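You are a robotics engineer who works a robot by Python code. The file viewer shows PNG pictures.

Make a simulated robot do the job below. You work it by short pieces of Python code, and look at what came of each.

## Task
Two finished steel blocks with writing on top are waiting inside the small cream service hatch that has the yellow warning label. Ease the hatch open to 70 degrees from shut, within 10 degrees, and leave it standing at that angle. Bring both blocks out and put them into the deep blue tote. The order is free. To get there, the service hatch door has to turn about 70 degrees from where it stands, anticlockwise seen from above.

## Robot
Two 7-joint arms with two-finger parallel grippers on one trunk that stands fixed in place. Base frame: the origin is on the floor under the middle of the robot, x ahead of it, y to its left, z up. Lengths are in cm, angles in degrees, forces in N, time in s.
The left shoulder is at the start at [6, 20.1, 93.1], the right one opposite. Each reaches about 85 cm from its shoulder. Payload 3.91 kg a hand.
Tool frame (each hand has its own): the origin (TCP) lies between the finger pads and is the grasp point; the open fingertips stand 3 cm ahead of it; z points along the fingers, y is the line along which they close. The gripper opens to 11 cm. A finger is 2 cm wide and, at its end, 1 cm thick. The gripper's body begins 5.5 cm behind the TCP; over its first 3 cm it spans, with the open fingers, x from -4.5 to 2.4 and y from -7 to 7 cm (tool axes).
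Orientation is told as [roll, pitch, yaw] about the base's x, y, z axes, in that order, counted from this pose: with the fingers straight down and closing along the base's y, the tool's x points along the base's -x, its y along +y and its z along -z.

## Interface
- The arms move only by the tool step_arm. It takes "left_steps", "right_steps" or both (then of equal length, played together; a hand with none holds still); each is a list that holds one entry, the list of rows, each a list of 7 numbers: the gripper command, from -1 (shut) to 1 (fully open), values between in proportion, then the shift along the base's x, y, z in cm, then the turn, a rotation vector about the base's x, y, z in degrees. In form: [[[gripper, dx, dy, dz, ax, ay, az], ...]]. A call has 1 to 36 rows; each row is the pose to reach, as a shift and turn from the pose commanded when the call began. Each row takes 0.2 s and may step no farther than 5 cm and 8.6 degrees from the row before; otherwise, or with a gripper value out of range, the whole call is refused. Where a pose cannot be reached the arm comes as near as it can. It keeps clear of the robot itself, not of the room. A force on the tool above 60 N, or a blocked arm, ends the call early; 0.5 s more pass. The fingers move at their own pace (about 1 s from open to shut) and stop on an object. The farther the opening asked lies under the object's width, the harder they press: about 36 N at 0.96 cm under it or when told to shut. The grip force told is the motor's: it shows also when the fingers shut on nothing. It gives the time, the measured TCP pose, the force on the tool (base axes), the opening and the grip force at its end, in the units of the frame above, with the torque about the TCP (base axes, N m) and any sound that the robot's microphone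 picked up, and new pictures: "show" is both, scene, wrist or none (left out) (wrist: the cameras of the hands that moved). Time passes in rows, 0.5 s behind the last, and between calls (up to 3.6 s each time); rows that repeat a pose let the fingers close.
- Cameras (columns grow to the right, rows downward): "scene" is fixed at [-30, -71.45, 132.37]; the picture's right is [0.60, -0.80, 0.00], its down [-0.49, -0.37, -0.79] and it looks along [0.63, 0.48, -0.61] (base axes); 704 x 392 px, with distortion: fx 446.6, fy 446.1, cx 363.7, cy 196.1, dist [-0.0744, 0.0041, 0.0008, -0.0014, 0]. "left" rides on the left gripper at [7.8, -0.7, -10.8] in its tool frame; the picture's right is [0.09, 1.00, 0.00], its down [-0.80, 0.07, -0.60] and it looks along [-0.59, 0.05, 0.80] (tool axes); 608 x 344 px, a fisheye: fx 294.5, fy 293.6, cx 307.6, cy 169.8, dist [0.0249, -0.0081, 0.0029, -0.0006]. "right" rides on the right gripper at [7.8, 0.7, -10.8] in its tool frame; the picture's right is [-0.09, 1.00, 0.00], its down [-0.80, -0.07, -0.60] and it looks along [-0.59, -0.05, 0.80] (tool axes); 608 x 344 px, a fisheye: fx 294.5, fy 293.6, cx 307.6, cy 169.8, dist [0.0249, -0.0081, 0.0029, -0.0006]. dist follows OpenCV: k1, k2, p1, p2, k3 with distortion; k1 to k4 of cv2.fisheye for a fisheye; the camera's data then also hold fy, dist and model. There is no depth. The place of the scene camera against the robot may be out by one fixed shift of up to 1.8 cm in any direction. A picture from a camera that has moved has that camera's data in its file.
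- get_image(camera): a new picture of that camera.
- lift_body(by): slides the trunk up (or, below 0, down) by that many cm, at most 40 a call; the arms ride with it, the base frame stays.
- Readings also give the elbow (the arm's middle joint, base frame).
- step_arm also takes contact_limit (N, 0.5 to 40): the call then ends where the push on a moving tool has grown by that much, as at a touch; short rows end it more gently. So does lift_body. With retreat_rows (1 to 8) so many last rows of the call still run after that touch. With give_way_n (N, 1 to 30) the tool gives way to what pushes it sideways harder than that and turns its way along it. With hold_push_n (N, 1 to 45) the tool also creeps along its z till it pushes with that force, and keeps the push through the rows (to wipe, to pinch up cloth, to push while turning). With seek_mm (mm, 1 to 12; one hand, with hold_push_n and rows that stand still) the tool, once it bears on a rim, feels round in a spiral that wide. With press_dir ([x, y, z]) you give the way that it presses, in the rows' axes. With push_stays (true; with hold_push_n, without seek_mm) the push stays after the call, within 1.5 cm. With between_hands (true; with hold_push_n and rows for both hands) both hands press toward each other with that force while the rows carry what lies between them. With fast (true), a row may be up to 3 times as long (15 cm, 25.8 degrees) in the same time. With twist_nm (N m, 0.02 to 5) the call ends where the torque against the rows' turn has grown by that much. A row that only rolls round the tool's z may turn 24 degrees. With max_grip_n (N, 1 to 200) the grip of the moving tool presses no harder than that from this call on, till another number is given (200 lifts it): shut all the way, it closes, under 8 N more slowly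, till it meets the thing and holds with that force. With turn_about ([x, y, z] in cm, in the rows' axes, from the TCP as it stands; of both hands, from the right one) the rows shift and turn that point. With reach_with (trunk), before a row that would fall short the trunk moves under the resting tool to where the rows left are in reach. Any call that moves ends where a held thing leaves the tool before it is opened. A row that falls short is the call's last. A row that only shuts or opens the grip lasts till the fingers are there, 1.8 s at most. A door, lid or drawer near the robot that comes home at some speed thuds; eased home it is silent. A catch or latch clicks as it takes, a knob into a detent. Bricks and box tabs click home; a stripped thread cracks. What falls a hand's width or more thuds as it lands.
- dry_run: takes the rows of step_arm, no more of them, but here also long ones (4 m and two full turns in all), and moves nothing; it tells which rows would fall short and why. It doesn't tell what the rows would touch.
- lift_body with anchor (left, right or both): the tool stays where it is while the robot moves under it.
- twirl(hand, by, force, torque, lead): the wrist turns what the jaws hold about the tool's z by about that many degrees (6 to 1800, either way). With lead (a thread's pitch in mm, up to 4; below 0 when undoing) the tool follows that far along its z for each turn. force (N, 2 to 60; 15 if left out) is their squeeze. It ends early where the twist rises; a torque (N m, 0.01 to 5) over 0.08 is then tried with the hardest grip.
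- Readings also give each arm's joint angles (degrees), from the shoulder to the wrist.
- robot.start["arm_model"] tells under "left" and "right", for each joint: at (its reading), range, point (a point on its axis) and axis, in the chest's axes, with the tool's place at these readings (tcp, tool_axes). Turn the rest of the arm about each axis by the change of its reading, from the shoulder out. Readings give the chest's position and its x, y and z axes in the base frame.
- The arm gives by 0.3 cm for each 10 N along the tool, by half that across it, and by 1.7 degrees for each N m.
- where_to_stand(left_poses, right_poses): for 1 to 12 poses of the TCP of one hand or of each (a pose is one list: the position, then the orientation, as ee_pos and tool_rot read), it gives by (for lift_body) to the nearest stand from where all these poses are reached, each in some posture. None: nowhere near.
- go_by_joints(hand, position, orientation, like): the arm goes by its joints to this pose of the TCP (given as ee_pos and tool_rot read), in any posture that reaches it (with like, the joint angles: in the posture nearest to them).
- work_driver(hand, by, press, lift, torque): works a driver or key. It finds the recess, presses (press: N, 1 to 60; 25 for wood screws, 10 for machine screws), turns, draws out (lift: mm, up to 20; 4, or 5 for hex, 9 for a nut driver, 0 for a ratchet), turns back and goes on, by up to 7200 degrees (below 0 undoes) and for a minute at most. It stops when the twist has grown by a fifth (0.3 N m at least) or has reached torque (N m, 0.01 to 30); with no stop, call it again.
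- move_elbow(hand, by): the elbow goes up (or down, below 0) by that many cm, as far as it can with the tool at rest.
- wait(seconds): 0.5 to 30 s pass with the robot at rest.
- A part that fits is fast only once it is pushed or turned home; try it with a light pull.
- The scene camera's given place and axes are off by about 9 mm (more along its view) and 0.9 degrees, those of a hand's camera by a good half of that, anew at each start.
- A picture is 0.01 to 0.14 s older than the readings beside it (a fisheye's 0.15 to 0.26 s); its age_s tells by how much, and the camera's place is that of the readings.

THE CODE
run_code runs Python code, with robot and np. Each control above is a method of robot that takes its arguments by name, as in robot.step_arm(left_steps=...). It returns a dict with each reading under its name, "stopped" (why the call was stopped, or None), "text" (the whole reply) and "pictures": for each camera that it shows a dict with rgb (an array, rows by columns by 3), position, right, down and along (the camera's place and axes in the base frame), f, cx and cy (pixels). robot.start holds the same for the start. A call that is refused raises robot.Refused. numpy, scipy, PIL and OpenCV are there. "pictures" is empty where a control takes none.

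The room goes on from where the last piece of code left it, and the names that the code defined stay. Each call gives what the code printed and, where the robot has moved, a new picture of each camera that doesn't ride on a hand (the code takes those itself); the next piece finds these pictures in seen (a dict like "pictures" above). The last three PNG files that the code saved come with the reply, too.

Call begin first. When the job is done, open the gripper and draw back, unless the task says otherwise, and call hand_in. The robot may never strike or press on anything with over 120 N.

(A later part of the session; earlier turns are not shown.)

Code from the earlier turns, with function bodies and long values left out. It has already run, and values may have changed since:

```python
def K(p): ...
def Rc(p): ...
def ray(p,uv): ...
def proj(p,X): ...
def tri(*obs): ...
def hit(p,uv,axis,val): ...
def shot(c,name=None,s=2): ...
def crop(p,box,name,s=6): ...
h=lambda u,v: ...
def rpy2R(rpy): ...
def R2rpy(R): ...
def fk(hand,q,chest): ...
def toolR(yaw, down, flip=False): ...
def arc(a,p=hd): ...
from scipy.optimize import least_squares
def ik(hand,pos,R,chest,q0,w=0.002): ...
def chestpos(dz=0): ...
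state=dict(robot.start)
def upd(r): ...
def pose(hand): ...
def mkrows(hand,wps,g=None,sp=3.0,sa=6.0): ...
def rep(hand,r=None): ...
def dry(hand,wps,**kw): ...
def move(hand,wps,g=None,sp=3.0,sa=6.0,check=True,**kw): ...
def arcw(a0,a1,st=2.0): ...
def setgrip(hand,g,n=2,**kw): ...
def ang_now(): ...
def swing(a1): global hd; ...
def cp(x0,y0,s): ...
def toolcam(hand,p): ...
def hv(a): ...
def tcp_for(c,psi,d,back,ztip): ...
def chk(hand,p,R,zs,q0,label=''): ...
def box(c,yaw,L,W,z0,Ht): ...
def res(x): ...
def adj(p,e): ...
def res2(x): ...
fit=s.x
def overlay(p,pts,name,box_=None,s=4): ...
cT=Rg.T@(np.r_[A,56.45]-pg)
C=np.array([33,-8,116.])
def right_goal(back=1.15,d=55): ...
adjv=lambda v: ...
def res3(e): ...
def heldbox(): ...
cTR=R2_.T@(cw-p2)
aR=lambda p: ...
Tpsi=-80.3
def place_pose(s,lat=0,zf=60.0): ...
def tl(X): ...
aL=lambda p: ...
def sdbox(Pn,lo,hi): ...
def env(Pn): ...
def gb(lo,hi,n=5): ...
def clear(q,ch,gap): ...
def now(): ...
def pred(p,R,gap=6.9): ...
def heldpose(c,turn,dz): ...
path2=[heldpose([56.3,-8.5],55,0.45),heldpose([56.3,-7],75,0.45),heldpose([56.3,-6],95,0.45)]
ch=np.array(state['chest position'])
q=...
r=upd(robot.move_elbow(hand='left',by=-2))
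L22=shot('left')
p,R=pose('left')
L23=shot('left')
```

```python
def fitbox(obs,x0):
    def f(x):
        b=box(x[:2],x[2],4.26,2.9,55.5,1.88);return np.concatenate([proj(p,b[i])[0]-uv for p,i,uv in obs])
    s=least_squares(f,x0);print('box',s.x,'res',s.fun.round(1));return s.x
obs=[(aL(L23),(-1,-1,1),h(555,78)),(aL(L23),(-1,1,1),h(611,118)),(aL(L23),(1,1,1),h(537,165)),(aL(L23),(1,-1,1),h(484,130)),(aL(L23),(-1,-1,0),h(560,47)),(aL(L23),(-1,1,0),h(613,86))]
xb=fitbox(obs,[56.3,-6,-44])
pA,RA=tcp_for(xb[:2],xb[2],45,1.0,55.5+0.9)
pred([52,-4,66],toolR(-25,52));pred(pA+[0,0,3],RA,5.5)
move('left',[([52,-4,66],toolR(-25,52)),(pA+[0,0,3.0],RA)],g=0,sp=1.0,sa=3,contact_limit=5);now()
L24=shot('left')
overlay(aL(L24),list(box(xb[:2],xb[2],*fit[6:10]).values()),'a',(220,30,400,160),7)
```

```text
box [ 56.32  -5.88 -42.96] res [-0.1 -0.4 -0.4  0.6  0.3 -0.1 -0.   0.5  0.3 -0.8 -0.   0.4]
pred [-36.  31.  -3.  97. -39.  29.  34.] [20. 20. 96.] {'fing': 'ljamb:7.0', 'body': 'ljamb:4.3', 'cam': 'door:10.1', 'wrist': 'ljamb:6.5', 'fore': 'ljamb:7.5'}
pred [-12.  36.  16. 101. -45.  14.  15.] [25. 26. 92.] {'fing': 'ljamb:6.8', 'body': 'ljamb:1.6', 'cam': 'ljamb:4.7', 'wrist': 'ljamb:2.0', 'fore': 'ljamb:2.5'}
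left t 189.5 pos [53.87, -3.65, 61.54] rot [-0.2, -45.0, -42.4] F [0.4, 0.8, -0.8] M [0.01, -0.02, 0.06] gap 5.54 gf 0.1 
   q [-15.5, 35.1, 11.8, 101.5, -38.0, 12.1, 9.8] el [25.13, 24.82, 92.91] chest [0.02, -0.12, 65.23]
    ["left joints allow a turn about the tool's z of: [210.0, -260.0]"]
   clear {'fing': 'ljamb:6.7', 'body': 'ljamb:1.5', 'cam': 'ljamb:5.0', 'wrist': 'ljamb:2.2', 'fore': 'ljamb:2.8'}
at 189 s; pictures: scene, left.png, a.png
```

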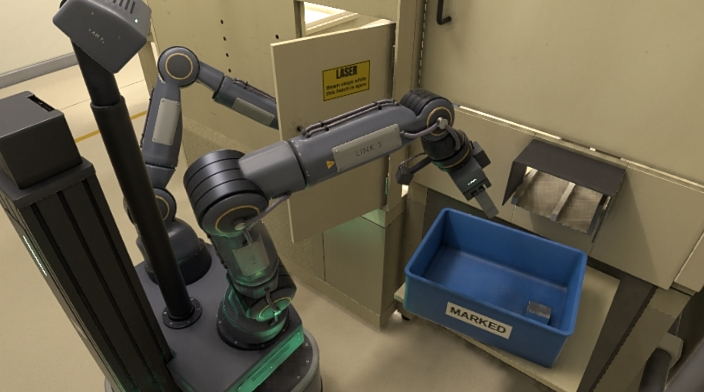

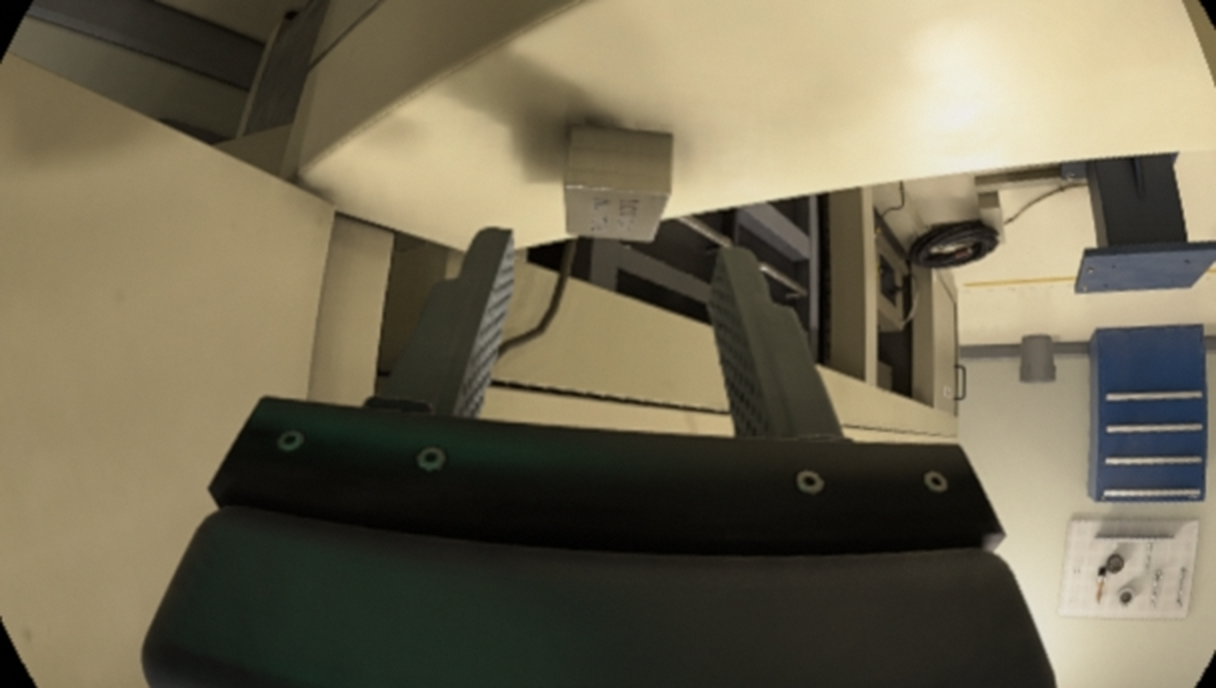

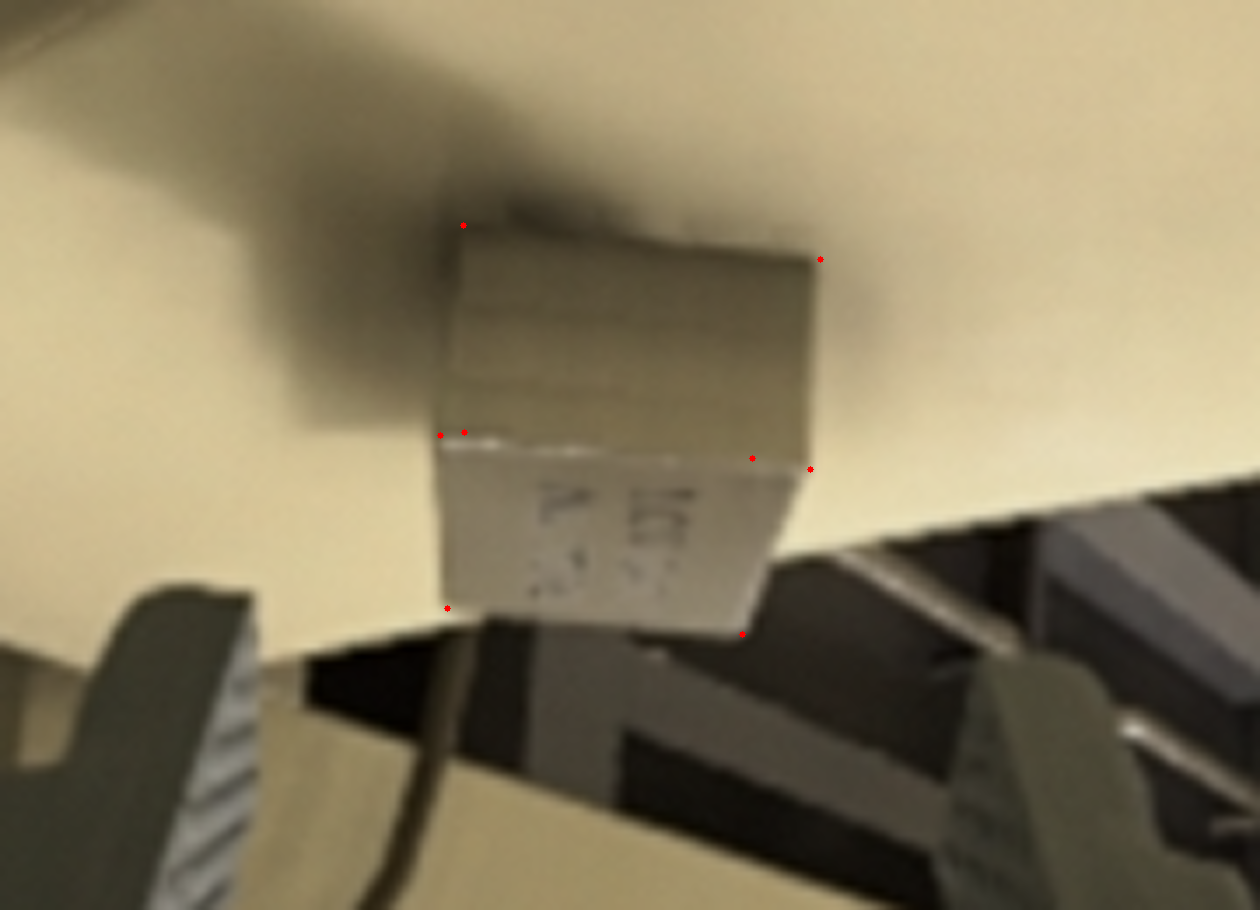

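```python
r=move('left',[(pA+[0,0,-0.7],RA)],sp=0.2,contact_limit=3)
p,R=pose('left');print('lowest corner',p+3*R[:,2]+R[:,0])
move('left',[(p+[0,0,0.17],None)],check=False)
setgrip('left',-1,3,max_grip_n=200)
pg,Rg=pose('left');cT_A=cT.copy();cT=Rg.T@(np.r_[xb[:2],56.45]-pg);print(cT_A,cT)
move('left',[(pg+[0,0,4],None)],sp=0.7,contact_limit=12)
L25=shot('left')
```

```text
left t 193.7 pos [54.21, -3.83, 58.38] rot [-0.1, -45.0, -43.0] F [-0.3, -0.4, -0.2] M [0.02, 0.01, 0.01] gap 5.54 gf 0.0 
   q [-17.3, 38.5, 7.4, 102.5, -39.4, 6.6, 10.6] el [25.91, 23.2, 92.35] chest [0.02, -0.12, 65.23]
   STOPPED stopped in row 18 (left hand): the force on the tool changed by as much as was asked; the commanded pose now lies on the row's line, as far along as the tool got
    ["left joints allow a turn about the tool's z of: [210.0, -270.0]", "stopped in row 18 (left hand): the force on the tool changed by as much as was asked; the commanded pose now lies on the row's line, as far along as the tool got"]
lowest corner [55.24 -4.8  55.55]
left t 194.3 pos [54.17, -3.92, 58.54] rot [-0.1, -45.0, -43.0] F [-0.2, -0.4, 0.2] M [0.01, -0.03, -0.01] gap 5.54 gf 0.0 
   q [-17.0, 38.3, 7.8, 102.4, -39.3, 6.9, 10.5] el [26.24, 23.36, 92.44] chest [0.02, -0.12, 65.23]
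    ["left joints allow a turn about the tool's z of: [210.0, -260.0]"]
left t 195.6 pos [54.28, -3.83, 58.44] rot [0.0, -44.9, -43.2] F [0.2, -0.8, -0.6] M [0.02, -0.01, -0.01] gap 2.94 gf 36.3 
   q [-16.9, 38.5, 8.0, 102.2, -39.3, 7.2, 10.3] el [26.05, 23.32, 92.25] chest [0.02, -0.12, 65.23]
    ["left joints allow a turn about the tool's z of: [210.0, -260.0]"]
[-0.72 -0.    3.58] [-0.65 -0.1   3.45]
left t 197.7 pos [54.2, -3.78, 62.46] rot [-0.3, -45.1, -43.0] F [0.4, 0.2, -2.0] M [0.05, 0.04, 0.01] gap 2.94 gf 36.0 
   q [-14.0, 34.7, 14.3, 100.3, -36.8, 14.3, 7.7] el [24.71, 25.29, 93.24] chest [0.03, -0.12, 65.23]
    ["left joints allow a turn about the tool's z of: [210.0, -250.0]"]
at 198 s; pictures: scene, left.png
```

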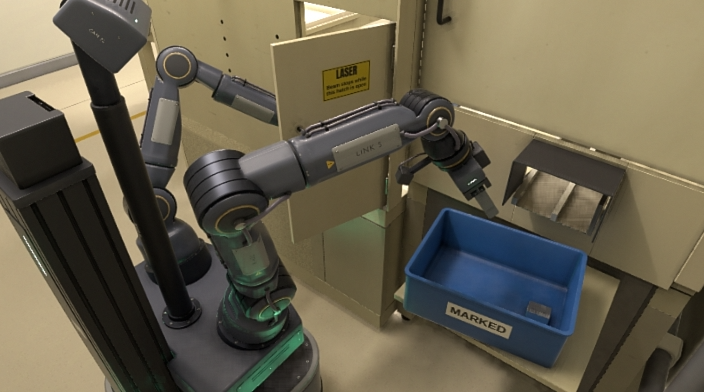

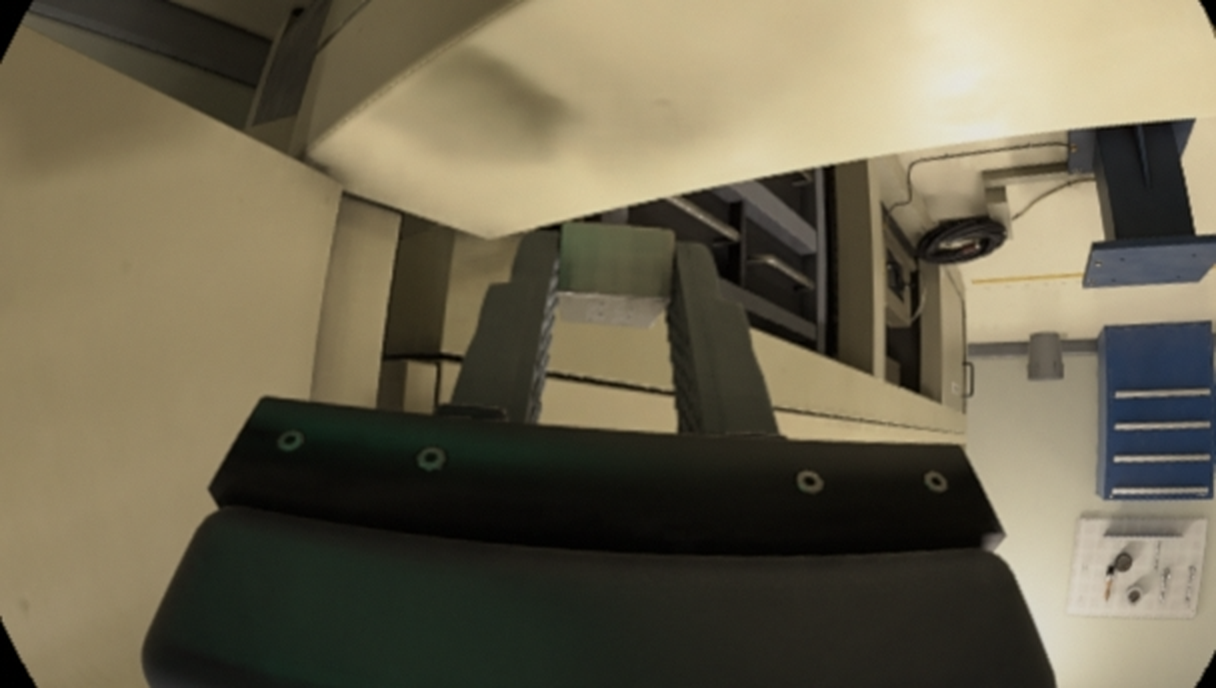

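```python
cT=np.array([-0.72,0,3.52])
move('left',[([52,-3.5,66],None),([44,1,72],toolR(-42,45)),([38,10,78],toolR(-45,45))],sp=1.5,contact_limit=10);now()
r=upd(robot.lift_body(by=33));rep('left',r);rep('right')
RL=toolR(-90,45);pL=C-RL@cT
move('left',[([37,7,117],toolR(-55,45)),(pL,RL)],sp=2,sa=4)
pR,RR=right_goal(back=1.1)
move('right',[([34,-42,120],toolR(10,65)),([32,-32,121],toolR(45,70))],g=0,sp=2,sa=4)
move('right',[(pR+[0,-5,0],RR)],sp=2,sa=4)
R23=shot('right')
overlay(aR(R23),heldbox(),'a',(220,90,400,210),7)
```

```text
left t 209.9 pos [37.93, 9.89, 77.81] rot [0.4, -44.9, -45.2] F [0.5, -0.2, -2.0] M [0.04, 0.06, -0.01] gap 2.94 gf 35.7 
   q [-2.5, -12.2, 17.2, 115.7, 8.3, 42.8, -34.8] el [-1.09, 32.01, 96.03] chest [0.02, 0.02, 65.31]
    ["left joints allow a turn about the tool's z of: [150.0, -250.0]"]
   clear {'fing': 'ljamb:8.4', 'body': 'ljamb:7.7', 'cam': 'ljamb:19.3', 'wrist': 'ljamb:13.4', 'fore': 'ljamb:17.7'}
left t 214.5 pos [38.01, 9.96, 110.82] rot [0.4, -44.9, -45.2] F [-0.2, -0.8, -1.6] M [0.02, 0.03, -0.01] gap 2.94 gf 36.4 
   q [-0.9, -12.3, 18.5, 115.5, 8.9, 43.0, -35.3] el [-1.1, 31.79, 129.22] chest [0.12, -0.04, 98.11]
right t 214.5 pos [34.03, -49.89, 117.88] rot [-0.1, -35.2, -39.8] F [-0.7, 0.0, -0.6] M [0.01, -0.03, 0.01] gap 5.52 gf 0.0 
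   q [16.7, -15.8, -4.7, 88.3, -29.0, 65.1, 15.0] el [-2.75, -28.82, 129.59] chest [0.12, -0.04, 98.11]
left t 217.5 pos [32.97, -4.99, 118.02] rot [0.2, -45.3, -90.1] F [0.5, -0.3, -1.7] M [0.03, 0.02, 0.04] gap 2.94 gf 36.4 
   q [-14.3, 6.9, 27.6, 93.0, 17.0, 64.7, -54.0] el [9.71, 30.45, 130.29] chest [0.14, -0.06, 98.11]
    ["left joints allow a turn about the tool's z of: [120.0, -230.0]"]
right t 222.3 pos [31.81, -32.08, 121.07] rot [-0.2, -20.4, 44.9] F [-0.4, 0.1, -0.2] M [0.01, 0.0, 0.0] gap 5.52 gf 0.0 
   q [-6.3, -13.6, -6.7, 79.7, -7.0, 99.1, -49.8] el [-2.02, -32.27, 128.59] chest [0.14, -0.05, 98.11]
    ["right joints allow a turn about the tool's z of: [230.0, -130.0]"]
right t 225.2 pos [33.12, -15.82, 118.11] rot [0.1, -34.9, 90.2] F [-0.5, 0.0, 0.0] M [0.0, 0.01, 0.0] gap 5.52 gf 0.2 
   q [-17.2, -5.7, -4.5, 89.0, 14.0, 93.4, -76.4] el [3.05, -32.69, 129.26] chest [0.16, -0.04, 98.11]
    ["right joints allow a turn about the tool's z of: [250.0, -90.0]"]
at 225 s; pictures: scene, right.png, a.png
```

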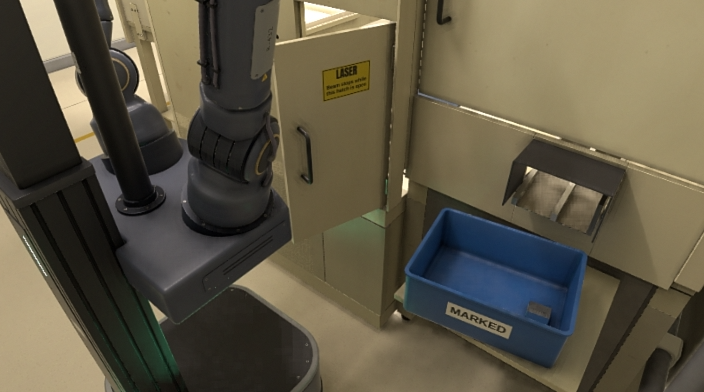

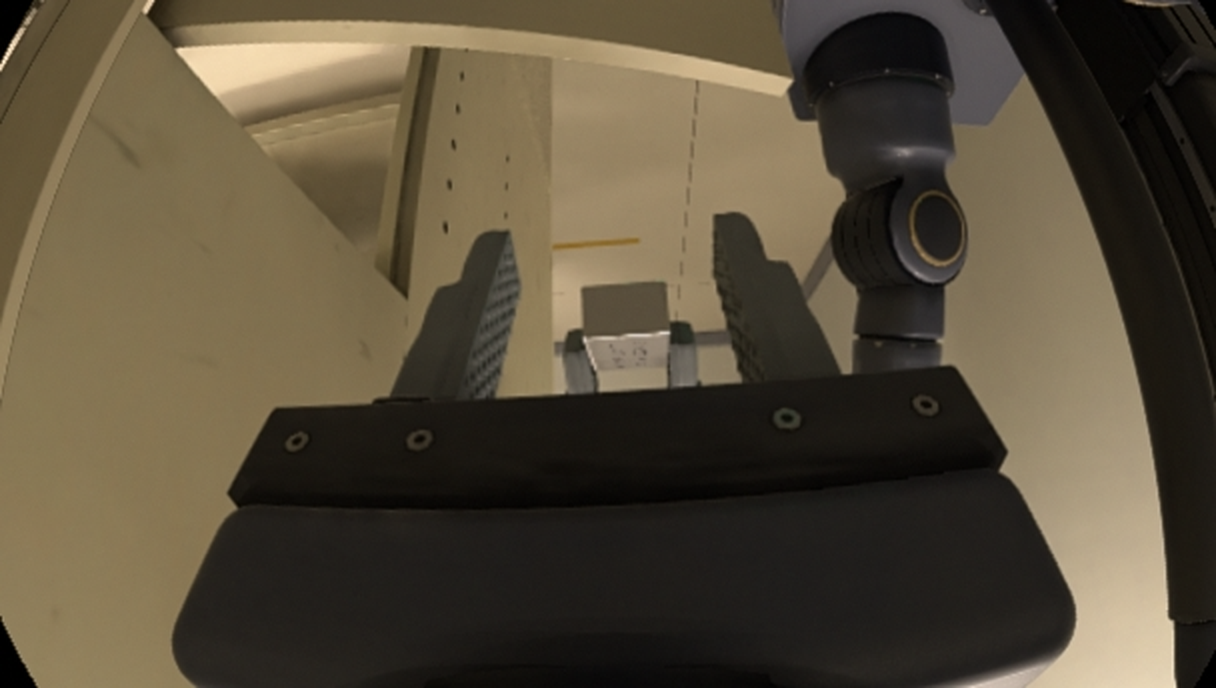

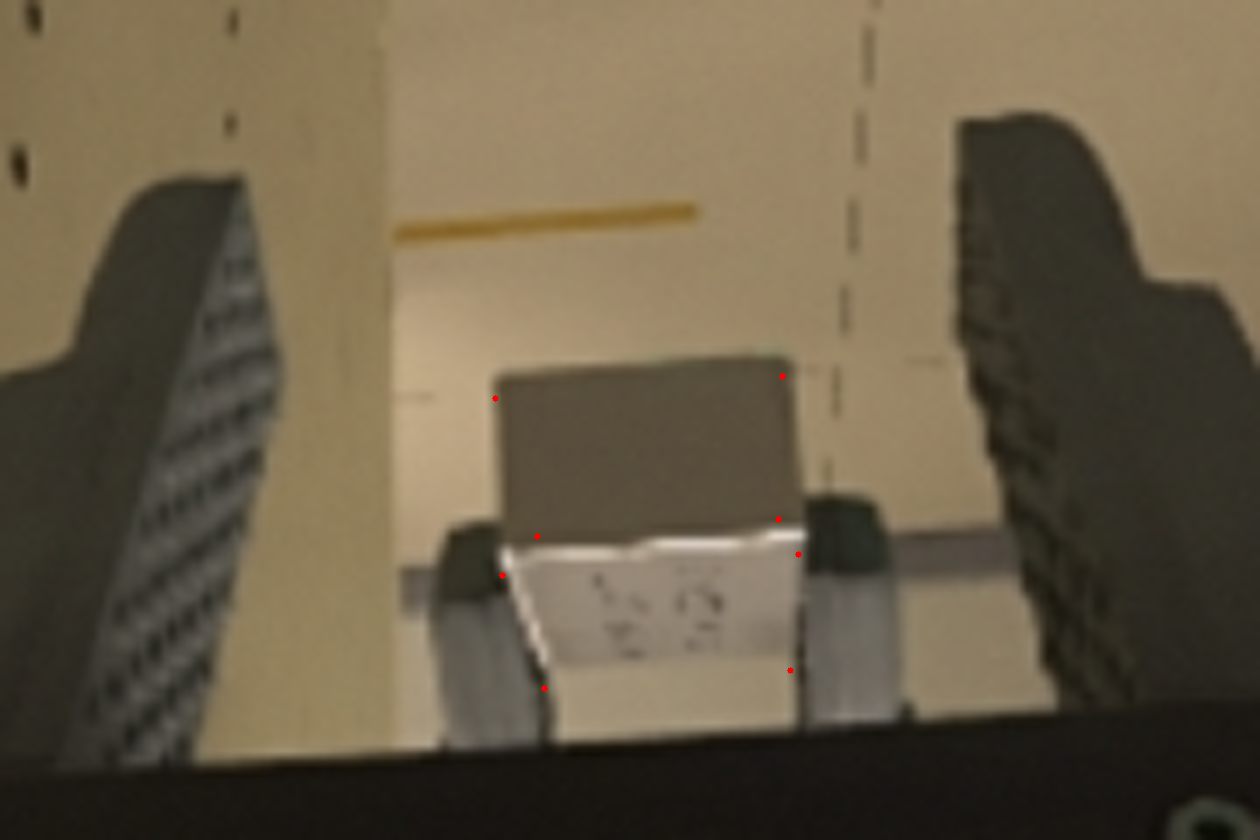

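```python
p,R=pose('right')
r=move('right',[(p+[0,5.05,-0.05],None)],sp=0.5,contact_limit=4)
R24=shot('right','g')
if not r['stopped']:
    setgrip('right',-0.3,2);setgrip('right',-1,3);rep('left')
R25=shot('right')
```

```text
right t 227.9 pos [33.22, -10.74, 118.25] rot [0.1, -34.8, 90.1] F [0.5, -0.1, -0.4] M [0.03, -0.03, 0.01] gap 5.52 gf 0.1 
   q [-20.7, -3.6, 0.5, 90.3, 13.8, 88.0, -68.7] el [4.01, -32.5, 129.62] chest [0.04, -0.07, 98.08]
    ["right joints allow a turn about the tool's z of: [240.0, -100.0]"]
right t 228.8 pos [33.06, -10.8, 118.16] rot [0.2, -34.8, 90.1] F [-0.1, 0.5, 0.2] M [-0.01, -0.01, 0.03] gap 3.83 gf 0.1 
   q [-20.7, -3.6, 0.5, 90.4, 13.8, 88.0, -68.8] el [4.01, -32.5, 129.62] chest [0.03, -0.07, 98.08]
    ["right joints allow a turn about the tool's z of: [240.0, -100.0]"]
right t 230.0 pos [33.11, -10.77, 118.2] rot [0.4, -34.7, 90.0] F [-2.7, -0.2, 0.6] M [0.0, 0.05, 0.03] gap 2.93 gf 35.9 
   q [-20.7, -3.6, 0.5, 90.3, 13.9, 88.2, -68.8] el [4.01, -32.5, 129.62] chest [0.03, -0.07, 98.08]
    ["right joints allow a turn about the tool's z of: [240.0, -100.0]"]
left t 230.0 pos [33.0, -4.88, 117.95] rot [0.4, -45.2, -90.0] F [2.1, 1.1, -1.8] M [0.05, -0.04, 0.04] gap 2.94 gf 36.2 
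   q [-14.3, 6.9, 27.5, 93.0, 16.9, 64.6, -53.8] el [9.71, 30.45, 130.29] chest [0.03, -0.07, 98.08]
at 230 s; pictures: scene, g.png, right.png
```

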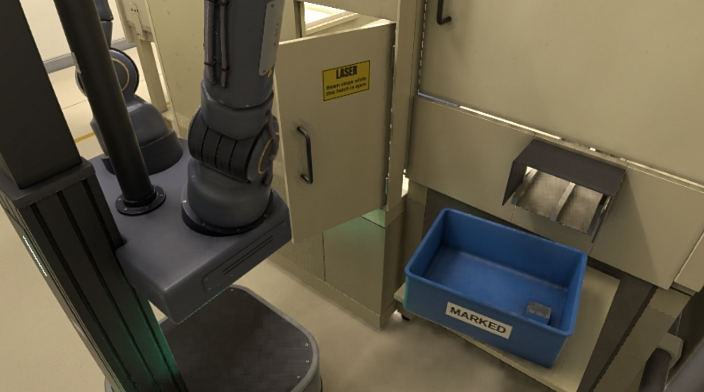

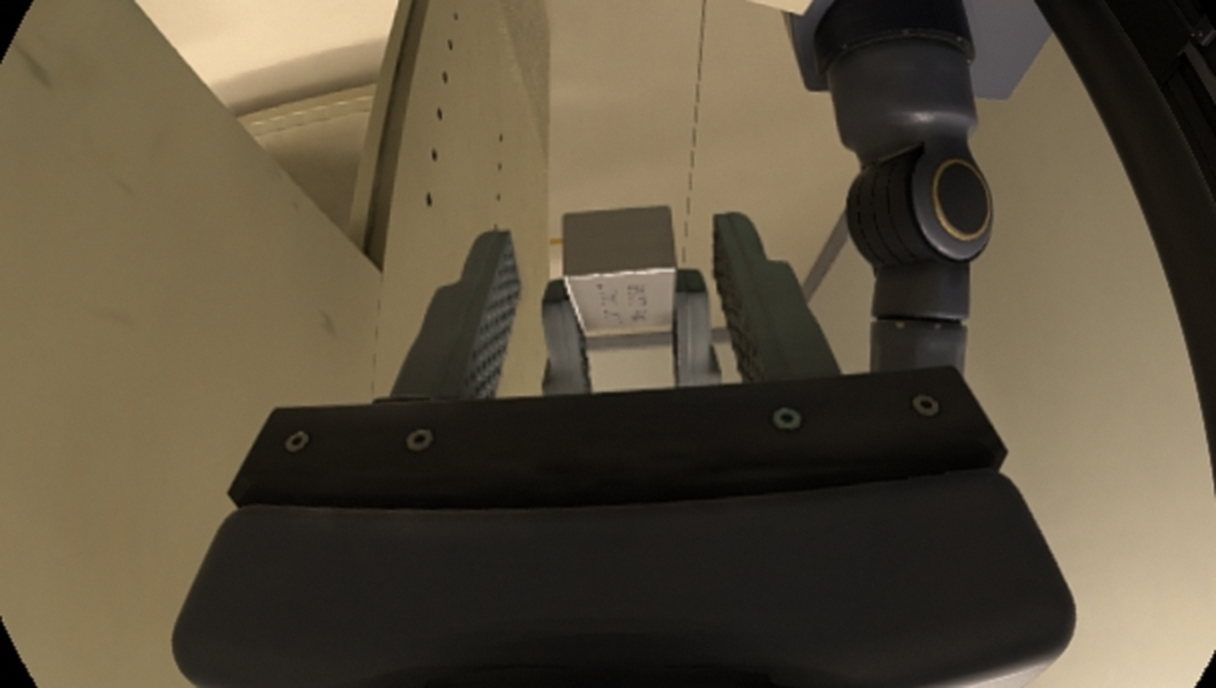

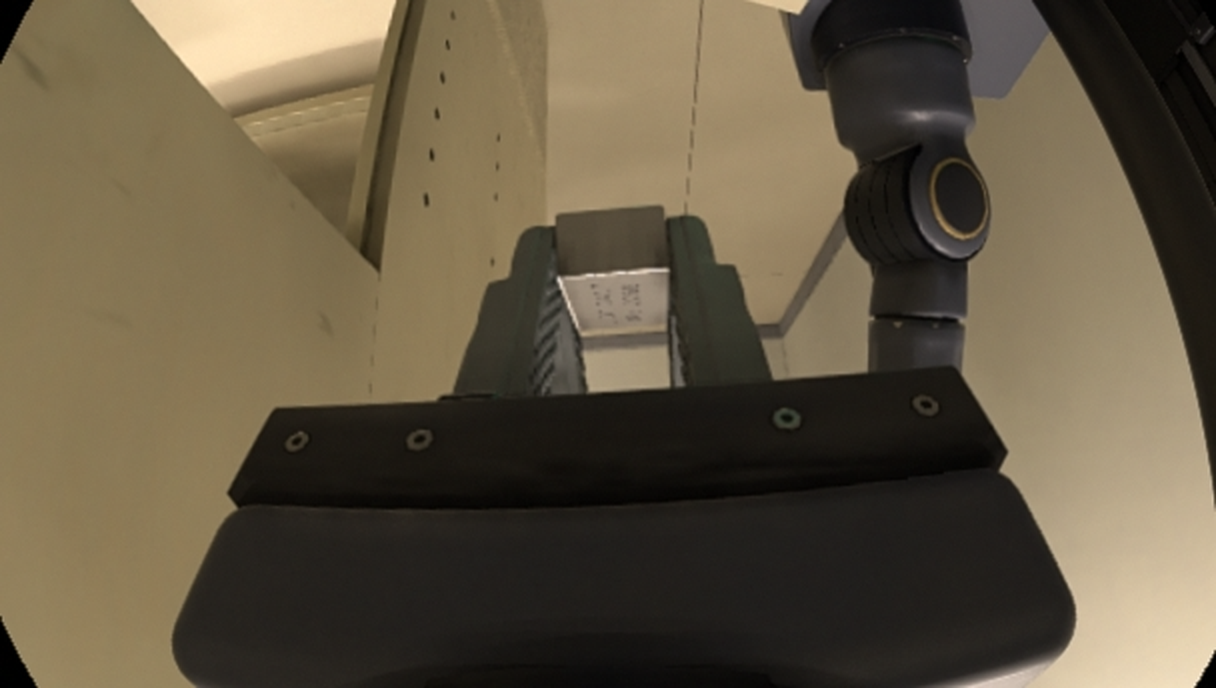

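```python
setgrip('left',0,3)
p,R=pose('left')
move('left',[(p+[0,5,0.5],None),([33,20,117],toolR(-50,50))],sp=1.5)
move('right',[([33,-30,118],toolR(60,55)),([36,-45,113],toolR(0,55))],sp=2,sa=4)
r=upd(robot.lift_body(by=-18));rep('right',r)
move('right',[([35.3,-57,88],toolR(Tpsi,55))],sp=2,sa=4)
pP,RP=place_pose(5.3,0,60.67);print(pP)
move('right',[(pP+[0,0,9],RP)],sp=1.5,contact_limit=6)
R26=shot('right');S2=shot('scene');crop(S2,(380,170,620,380),'a',5)
```

```text
left t 231.8 pos [32.77, -4.92, 118.07] rot [0.2, -45.2, -90.3] F [-0.2, -0.1, 0.0] M [-0.02, 0.01, 0.01] gap 5.54 gf 0.1 
   q [-14.2, 6.9, 27.6, 92.9, 17.2, 65.0, -54.2] el [9.71, 30.45, 130.29] chest [0.03, -0.07, 98.08]
    ["left joints allow a turn about the tool's z of: [120.0, -230.0]"]
left t 236.0 pos [33.25, 19.79, 117.02] rot [-0.1, -39.9, -49.9] F [0.7, 0.4, -0.6] M [0.01, -0.06, 0.0] gap 5.54 gf 0.1 
   q [6.7, -21.2, 8.8, 103.0, 14.5, 73.2, -53.5] el [-6.05, 29.58, 128.38] chest [-0.03, 0.06, 98.27]
    ["left joints allow a turn about the tool's z of: [190.0, -270.0]"]
right t 241.4 pos [36.02, -44.97, 113.1] rot [-0.2, -35.1, -0.2] F [-0.8, -0.9, 0.7] M [-0.01, 0.08, -0.01] gap 2.93 gf 36.0 
   q [11.0, -15.9, -16.2, 95.0, -3.6, 60.4, -33.8] el [-3.15, -29.55, 129.49] chest [-0.06, 0.02, 98.27]
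    ["right joints allow a turn about the tool's z of: [220.0, -180.0]"]
right t 244.1 pos [36.04, -44.97, 95.05] rot [-0.2, -35.1, -0.1] F [0.7, -0.7, -0.9] M [0.01, 0.05, -0.02] gap 2.93 gf 36.3 
   q [10.1, -16.0, -17.0, 95.0, -3.9, 60.5, -33.7] el [-3.24, -29.74, 111.48] chest [0.07, 0.0, 80.23]
right t 249.4 pos [35.04, -56.95, 88.0] rot [-0.1, -34.9, -79.8] F [-0.3, 0.7, -0.3] M [0.05, 0.01, 0.01] gap 2.93 gf 35.7 
   q [33.6, -0.1, 3.9, 94.0, -50.4, 58.2, 66.0] el [6.04, -31.68, 112.12] chest [0.09, -0.01, 80.23]
    ["right joints allow a turn about the tool's z of: [100.0, -230.0]"]
[ 34.9  -58.58  63.83]
right t 256.0 pos [34.84, -58.55, 72.72] rot [-0.2, -34.8, -80.3] F [1.1, 0.1, 0.6] M [0.05, 0.0, 0.0] gap 2.93 gf 36.2 
   q [36.5, 12.8, -3.2, 105.9, -67.6, 37.0, 88.1] el [11.8, -35.94, 109.87] chest [0.11, -0.02, 80.23]
    ["right joints allow a turn about the tool's z of: [80.0, -260.0]"]
at 256 s; pictures: scene, right.png, scene.png, a.png
```

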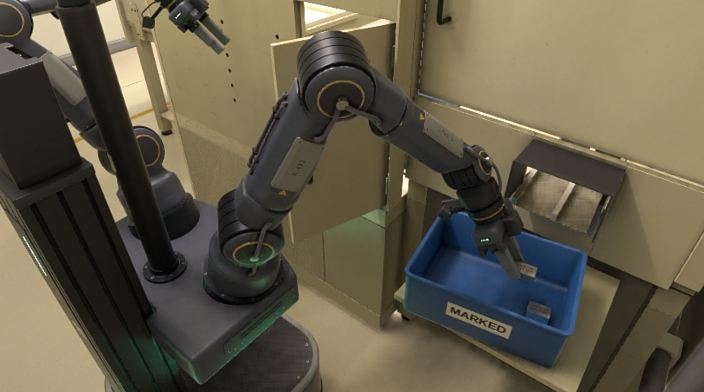

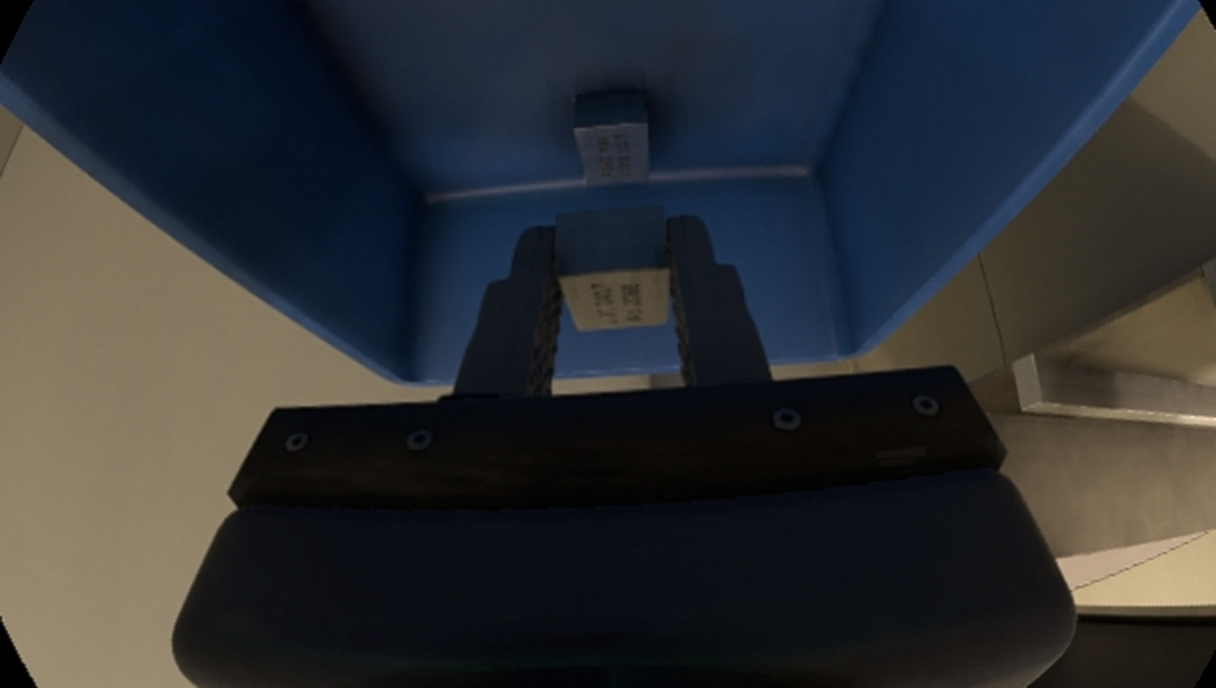

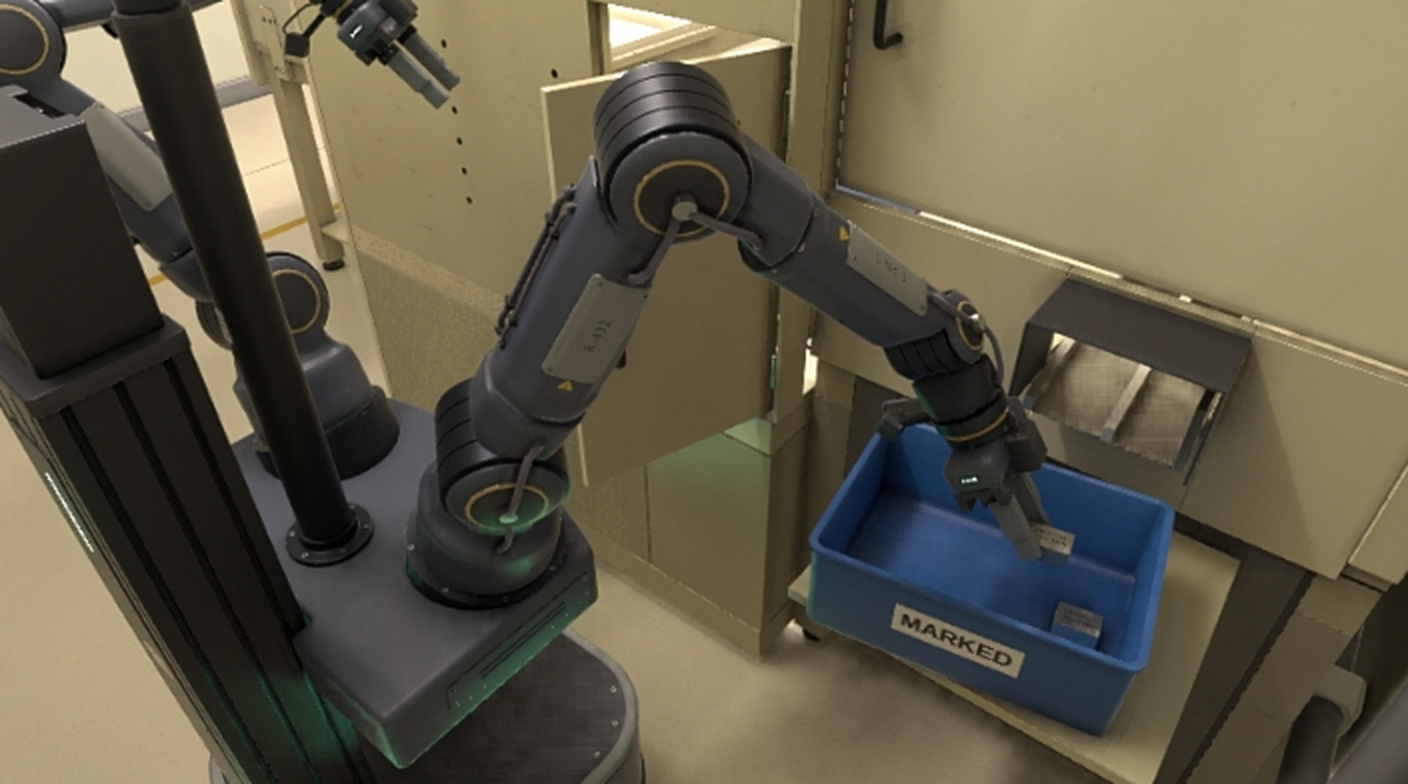

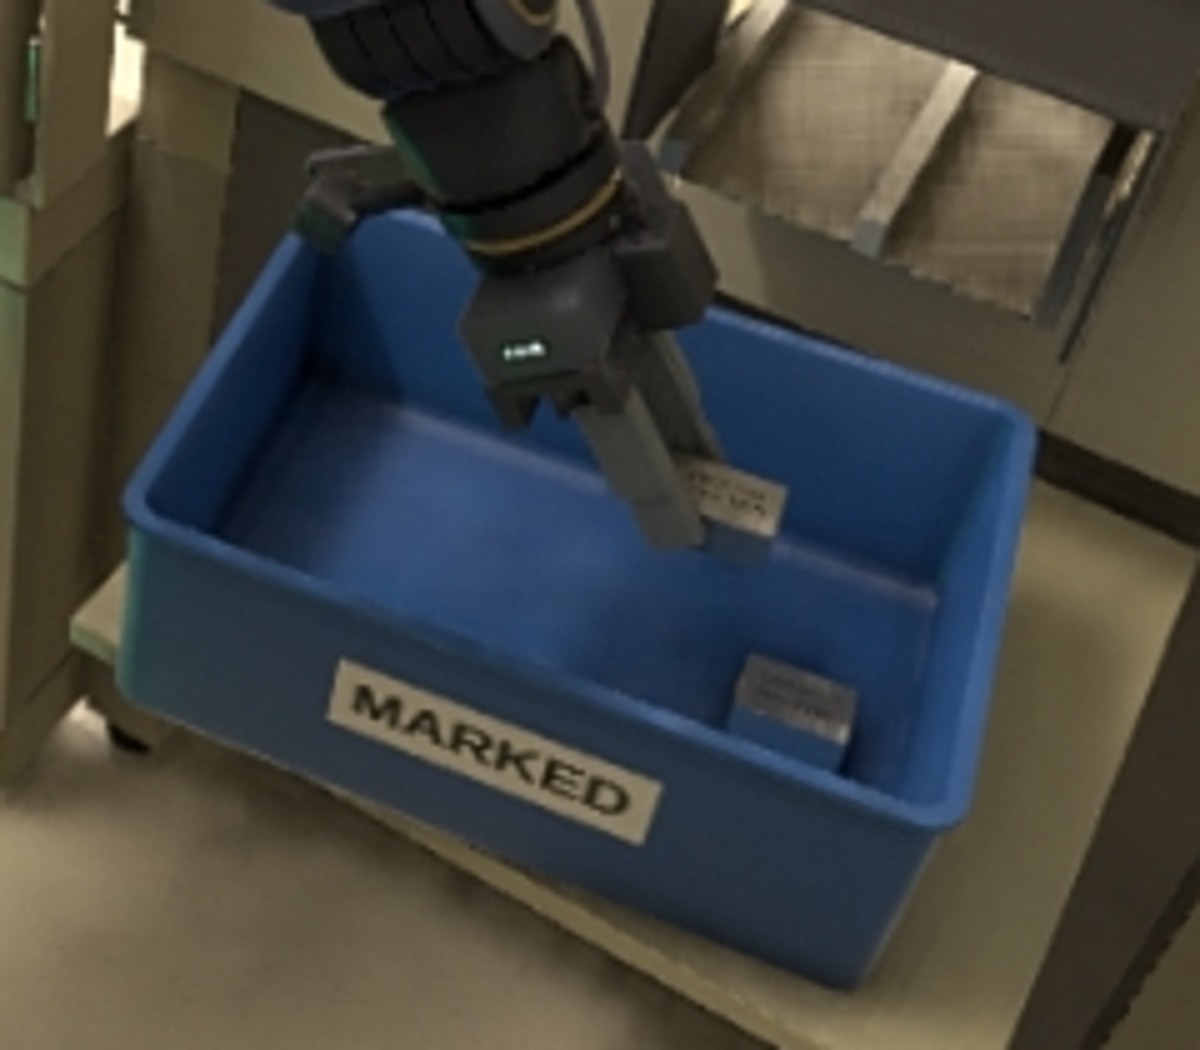

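```python
print('A near edge',tl(hit(aR(R26),h(611,124),2,62.55)))
r=move('right',[(pP+[0,0,2.5],RP)],sp=0.4,contact_limit=3.5)
if not r['stopped']:
    r=move('right',[(pP+[0,0,-1.0],RP)],sp=0.2,contact_limit=4)
p,R=pose('right');print('block bottom',(p+R@cTR)[2]-0.95)
R27=shot('right');S2=robot.get_image(camera='scene')['pictures']['scene'];crop(S2,(380,170,620,380),'a',5)
```

```text
A near edge [ 8.14  0.29 62.55]
right t 259.6 pos [35.15, -58.49, 66.42] rot [0.1, -35.2, -80.4] F [-0.5, 0.1, -0.2] M [0.07, -0.02, 0.0] gap 2.93 gf 35.6 
   q [38.1, 20.7, -4.5, 108.2, -82.6, 31.6, 105.2] el [15.37, -37.86, 107.27] chest [0.06, -0.01, 80.24]
    ["right joints allow a turn about the tool's z of: [200.0, -280.0]"]
right t 263.5 pos [34.92, -58.7, 63.74] rot [0.5, -35.4, -80.6] F [0.1, -0.5, -0.1] M [0.05, -0.04, -0.01] gap 2.93 gf 35.4 
   q [38.0, 24.4, -6.4, 108.7, -90.0, 29.4, 113.6] el [17.1, -38.55, 106.02] chest [0.06, 0.0, 80.24]
   STOPPED stopped in row 17 (right hand): the force on the tool changed by as much as was asked; the commanded pose now lies on the row's line, as far along as the tool got
    ["right joints allow a turn about the tool's z of: [60.0, -280.0]", "stopped in row 17 (right hand): the force on the tool changed by as much as was asked; the commanded pose now lies on the row's line, as far along as the tool got"]
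block bottom 60.6016058146562
at 264 s; pictures: scene, right.png, a.png
```

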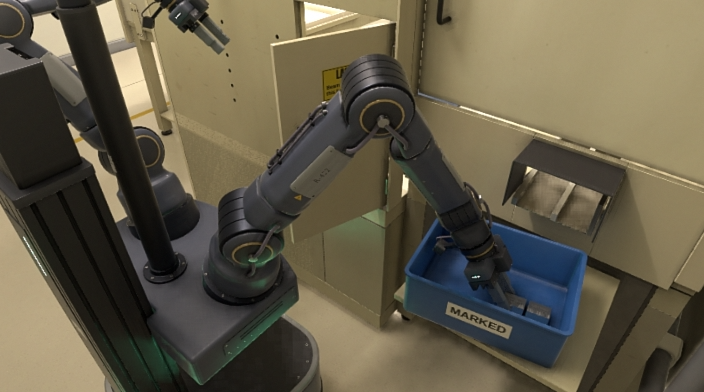

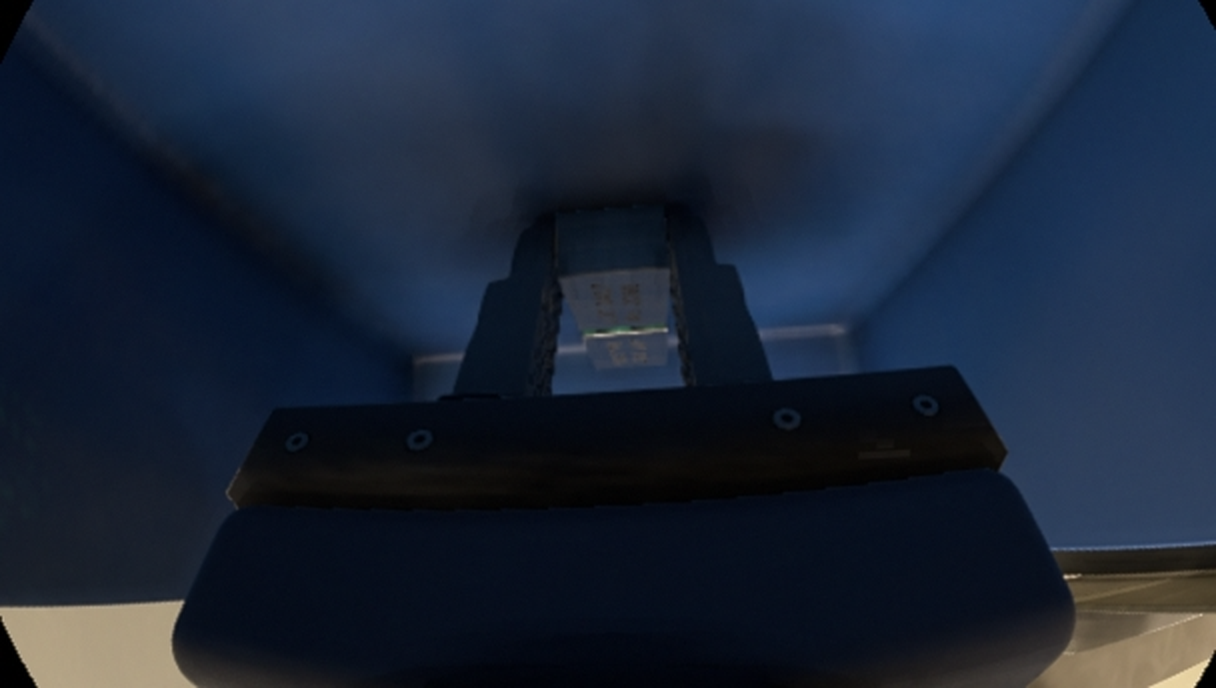

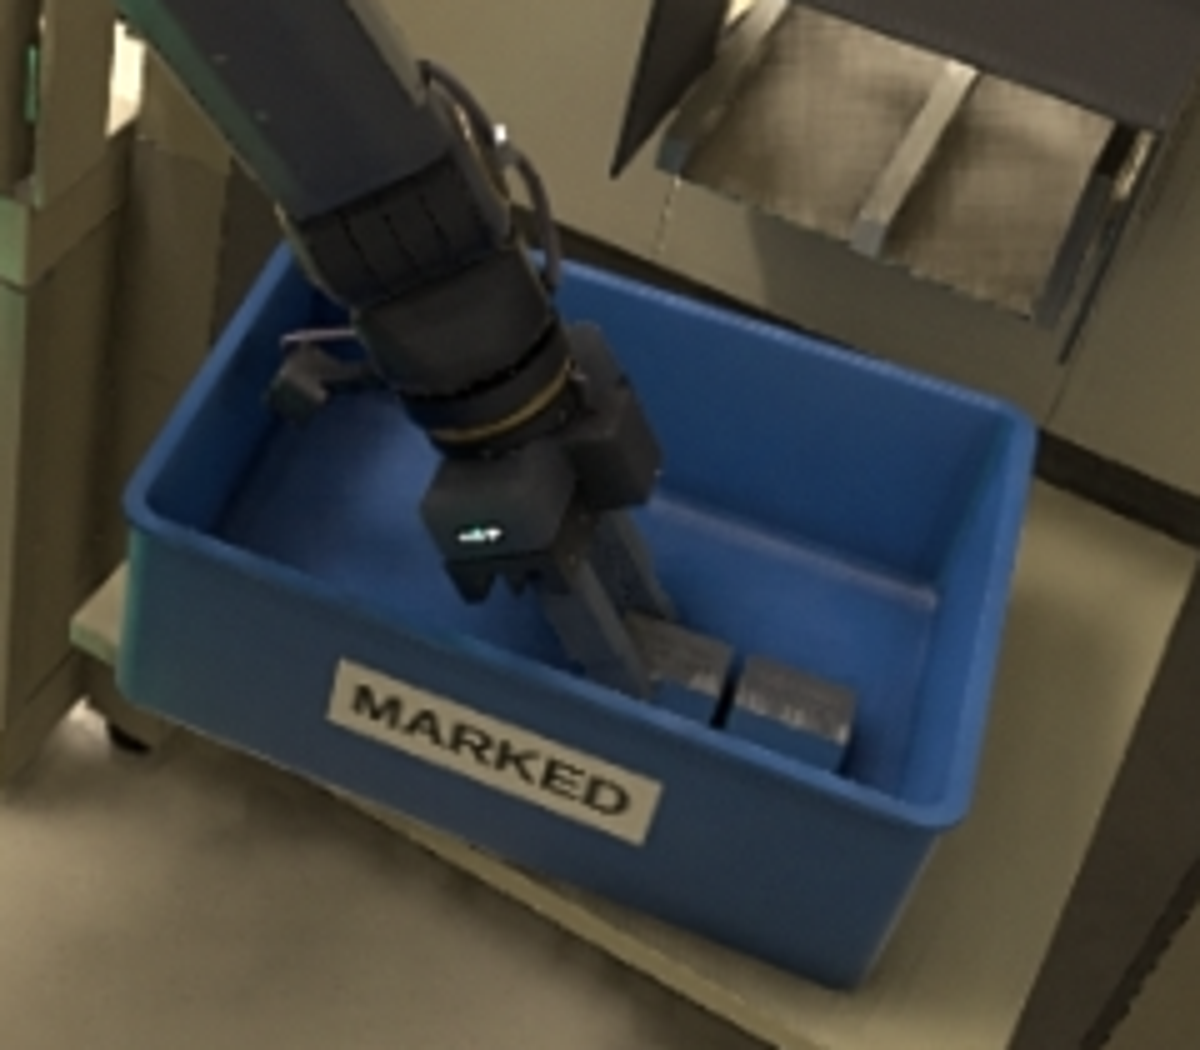

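```python
setgrip('right',0,3)
p,R=pose('right')
move('right',[(p+[0,0,3],None)],sp=0.6,contact_limit=6)
move('right',[(p+[0,0,14],None),([33,-52,95],toolR(-60,75))],sp=2,sa=4)
setgrip('right',1,2);setgrip('left',1,2)
R28=shot('right','tote')
r=upd(robot.lift_body(by=16));rep('right',r);rep('left')
move('right',[([31,-40,113],toolR(10,80)),([31,-36,114],toolR(50,65))],sp=2,sa=5)
move('left',[([33,16,116],toolR(-75,62))],sp=2,sa=4)
R29=shot('right');L29=shot('left')
```

```text
right t 264.6 pos [34.91, -58.66, 63.76] rot [0.3, -35.3, -80.7] F [-0.7, 0.9, 0.5] M [0.0, -0.03, 0.03] gap 5.56 gf 0.0 
   q [38.0, 24.4, -6.3, 108.8, -89.9, 29.5, 113.5] el [17.1, -38.55, 106.02] chest [0.06, 0.01, 80.24]
    ["right joints allow a turn about the tool's z of: [60.0, -280.0]"]
right t 266.4 pos [34.95, -58.7, 66.8] rot [0.3, -35.2, -80.7] F [-0.3, 0.5, 0.1] M [-0.03, 0.0, -0.02] gap 5.56 gf 0.1 
   q [37.8, 20.1, -5.0, 108.4, -82.0, 31.4, 104.5] el [15.34, -38.13, 107.67] chest [0.06, 0.01, 80.24]
    ["right joints allow a turn about the tool's z of: [70.0, -270.0]"]
right t 270.5 pos [32.87, -52.14, 94.72] rot [0.2, -14.8, -60.0] F [0.1, -0.1, 0.0] M [0.01, 0.02, 0.0] gap 5.56 gf 0.1 
   q [33.1, -4.0, 3.0, 79.1, -23.7, 80.9, 27.2] el [4.33, -30.75, 112.23] chest [0.03, 0.02, 80.24]
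    ["right joints allow a turn about the tool's z of: [140.0, -200.0]"]
right t 272.1 pos [32.87, -52.12, 94.89] rot [0.1, -14.6, -60.0] F [-1.1, 0.1, -0.2] M [-0.02, -0.03, -0.03] gap 10.94 gf 0.0 
   q [33.1, -3.8, 2.9, 78.8, -23.7, 81.2, 27.1] el [4.12, -30.37, 112.58] chest [0.03, 0.02, 80.24]
    ["right joints allow a turn about the tool's z of: [140.0, -200.0]"]
left t 273.5 pos [33.1, 19.93, 99.0] rot [-0.3, -39.8, -50.1] F [-1.0, -0.5, 0.6] M [-0.02, 0.0, 0.01] gap 11.0 gf 0.0 
   q [7.5, -21.4, 9.3, 103.0, 14.8, 73.5, -53.7] el [-6.16, 29.36, 110.24] chest [0.03, 0.02, 80.24]
    ["left joints allow a turn about the tool's z of: [190.0, -270.0]"]
right t 276.0 pos [32.86, -52.11, 110.74] rot [0.1, -14.6, -60.0] F [0.1, 0.0, -0.3] M [0.0, 0.0, 0.01] gap 10.94 gf 0.1 
   q [35.4, -3.8, 5.0, 78.9, -23.5, 81.1, 27.1] el [4.12, -30.55, 128.41] chest [0.03, -0.05, 96.21]
left t 276.0 pos [33.13, 19.82, 115.07] rot [-0.3, -39.8, -50.1] F [0.9, -0.1, 0.6] M [-0.02, 0.03, -0.03] gap 11.0 gf 0.1 
   q [7.3, -21.4, 9.3, 103.0, 14.7, 73.4, -53.6] el [-6.3, 29.44, 126.3] chest [0.03, -0.05, 96.21]
right t 281.5 pos [31.0, -35.8, 114.13] rot [-0.2, -25.5, 50.1] F [0.2, 0.6, 0.1] M [0.0, 0.01, 0.01] gap 10.94 gf 0.0 
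   q [14.1, -15.0, -6.7, 87.5, 3.8, 92.3, -73.1] el [-2.52, -29.54, 127.67] chest [0.01, -0.03, 96.22]
    ["right joints allow a turn about the tool's z of: [260.0, -110.0]"]
left t 283.2 pos [33.01, 16.01, 115.95] rot [-0.1, -28.0, -74.9] F [0.2, 0.0, 0.3] M [0.02, -0.01, 0.0] gap 11.0 gf 0.1 
   q [1.2, -9.5, 15.9, 91.6, 7.7, 88.8, -61.0] el [0.57, 31.55, 127.48] chest [0.04, -0.04, 96.22]
    ["left joints allow a turn about the tool's z of: [110.0, -240.0]"]
at 283 s; pictures: scene, tote.png, right.png, left.png
```

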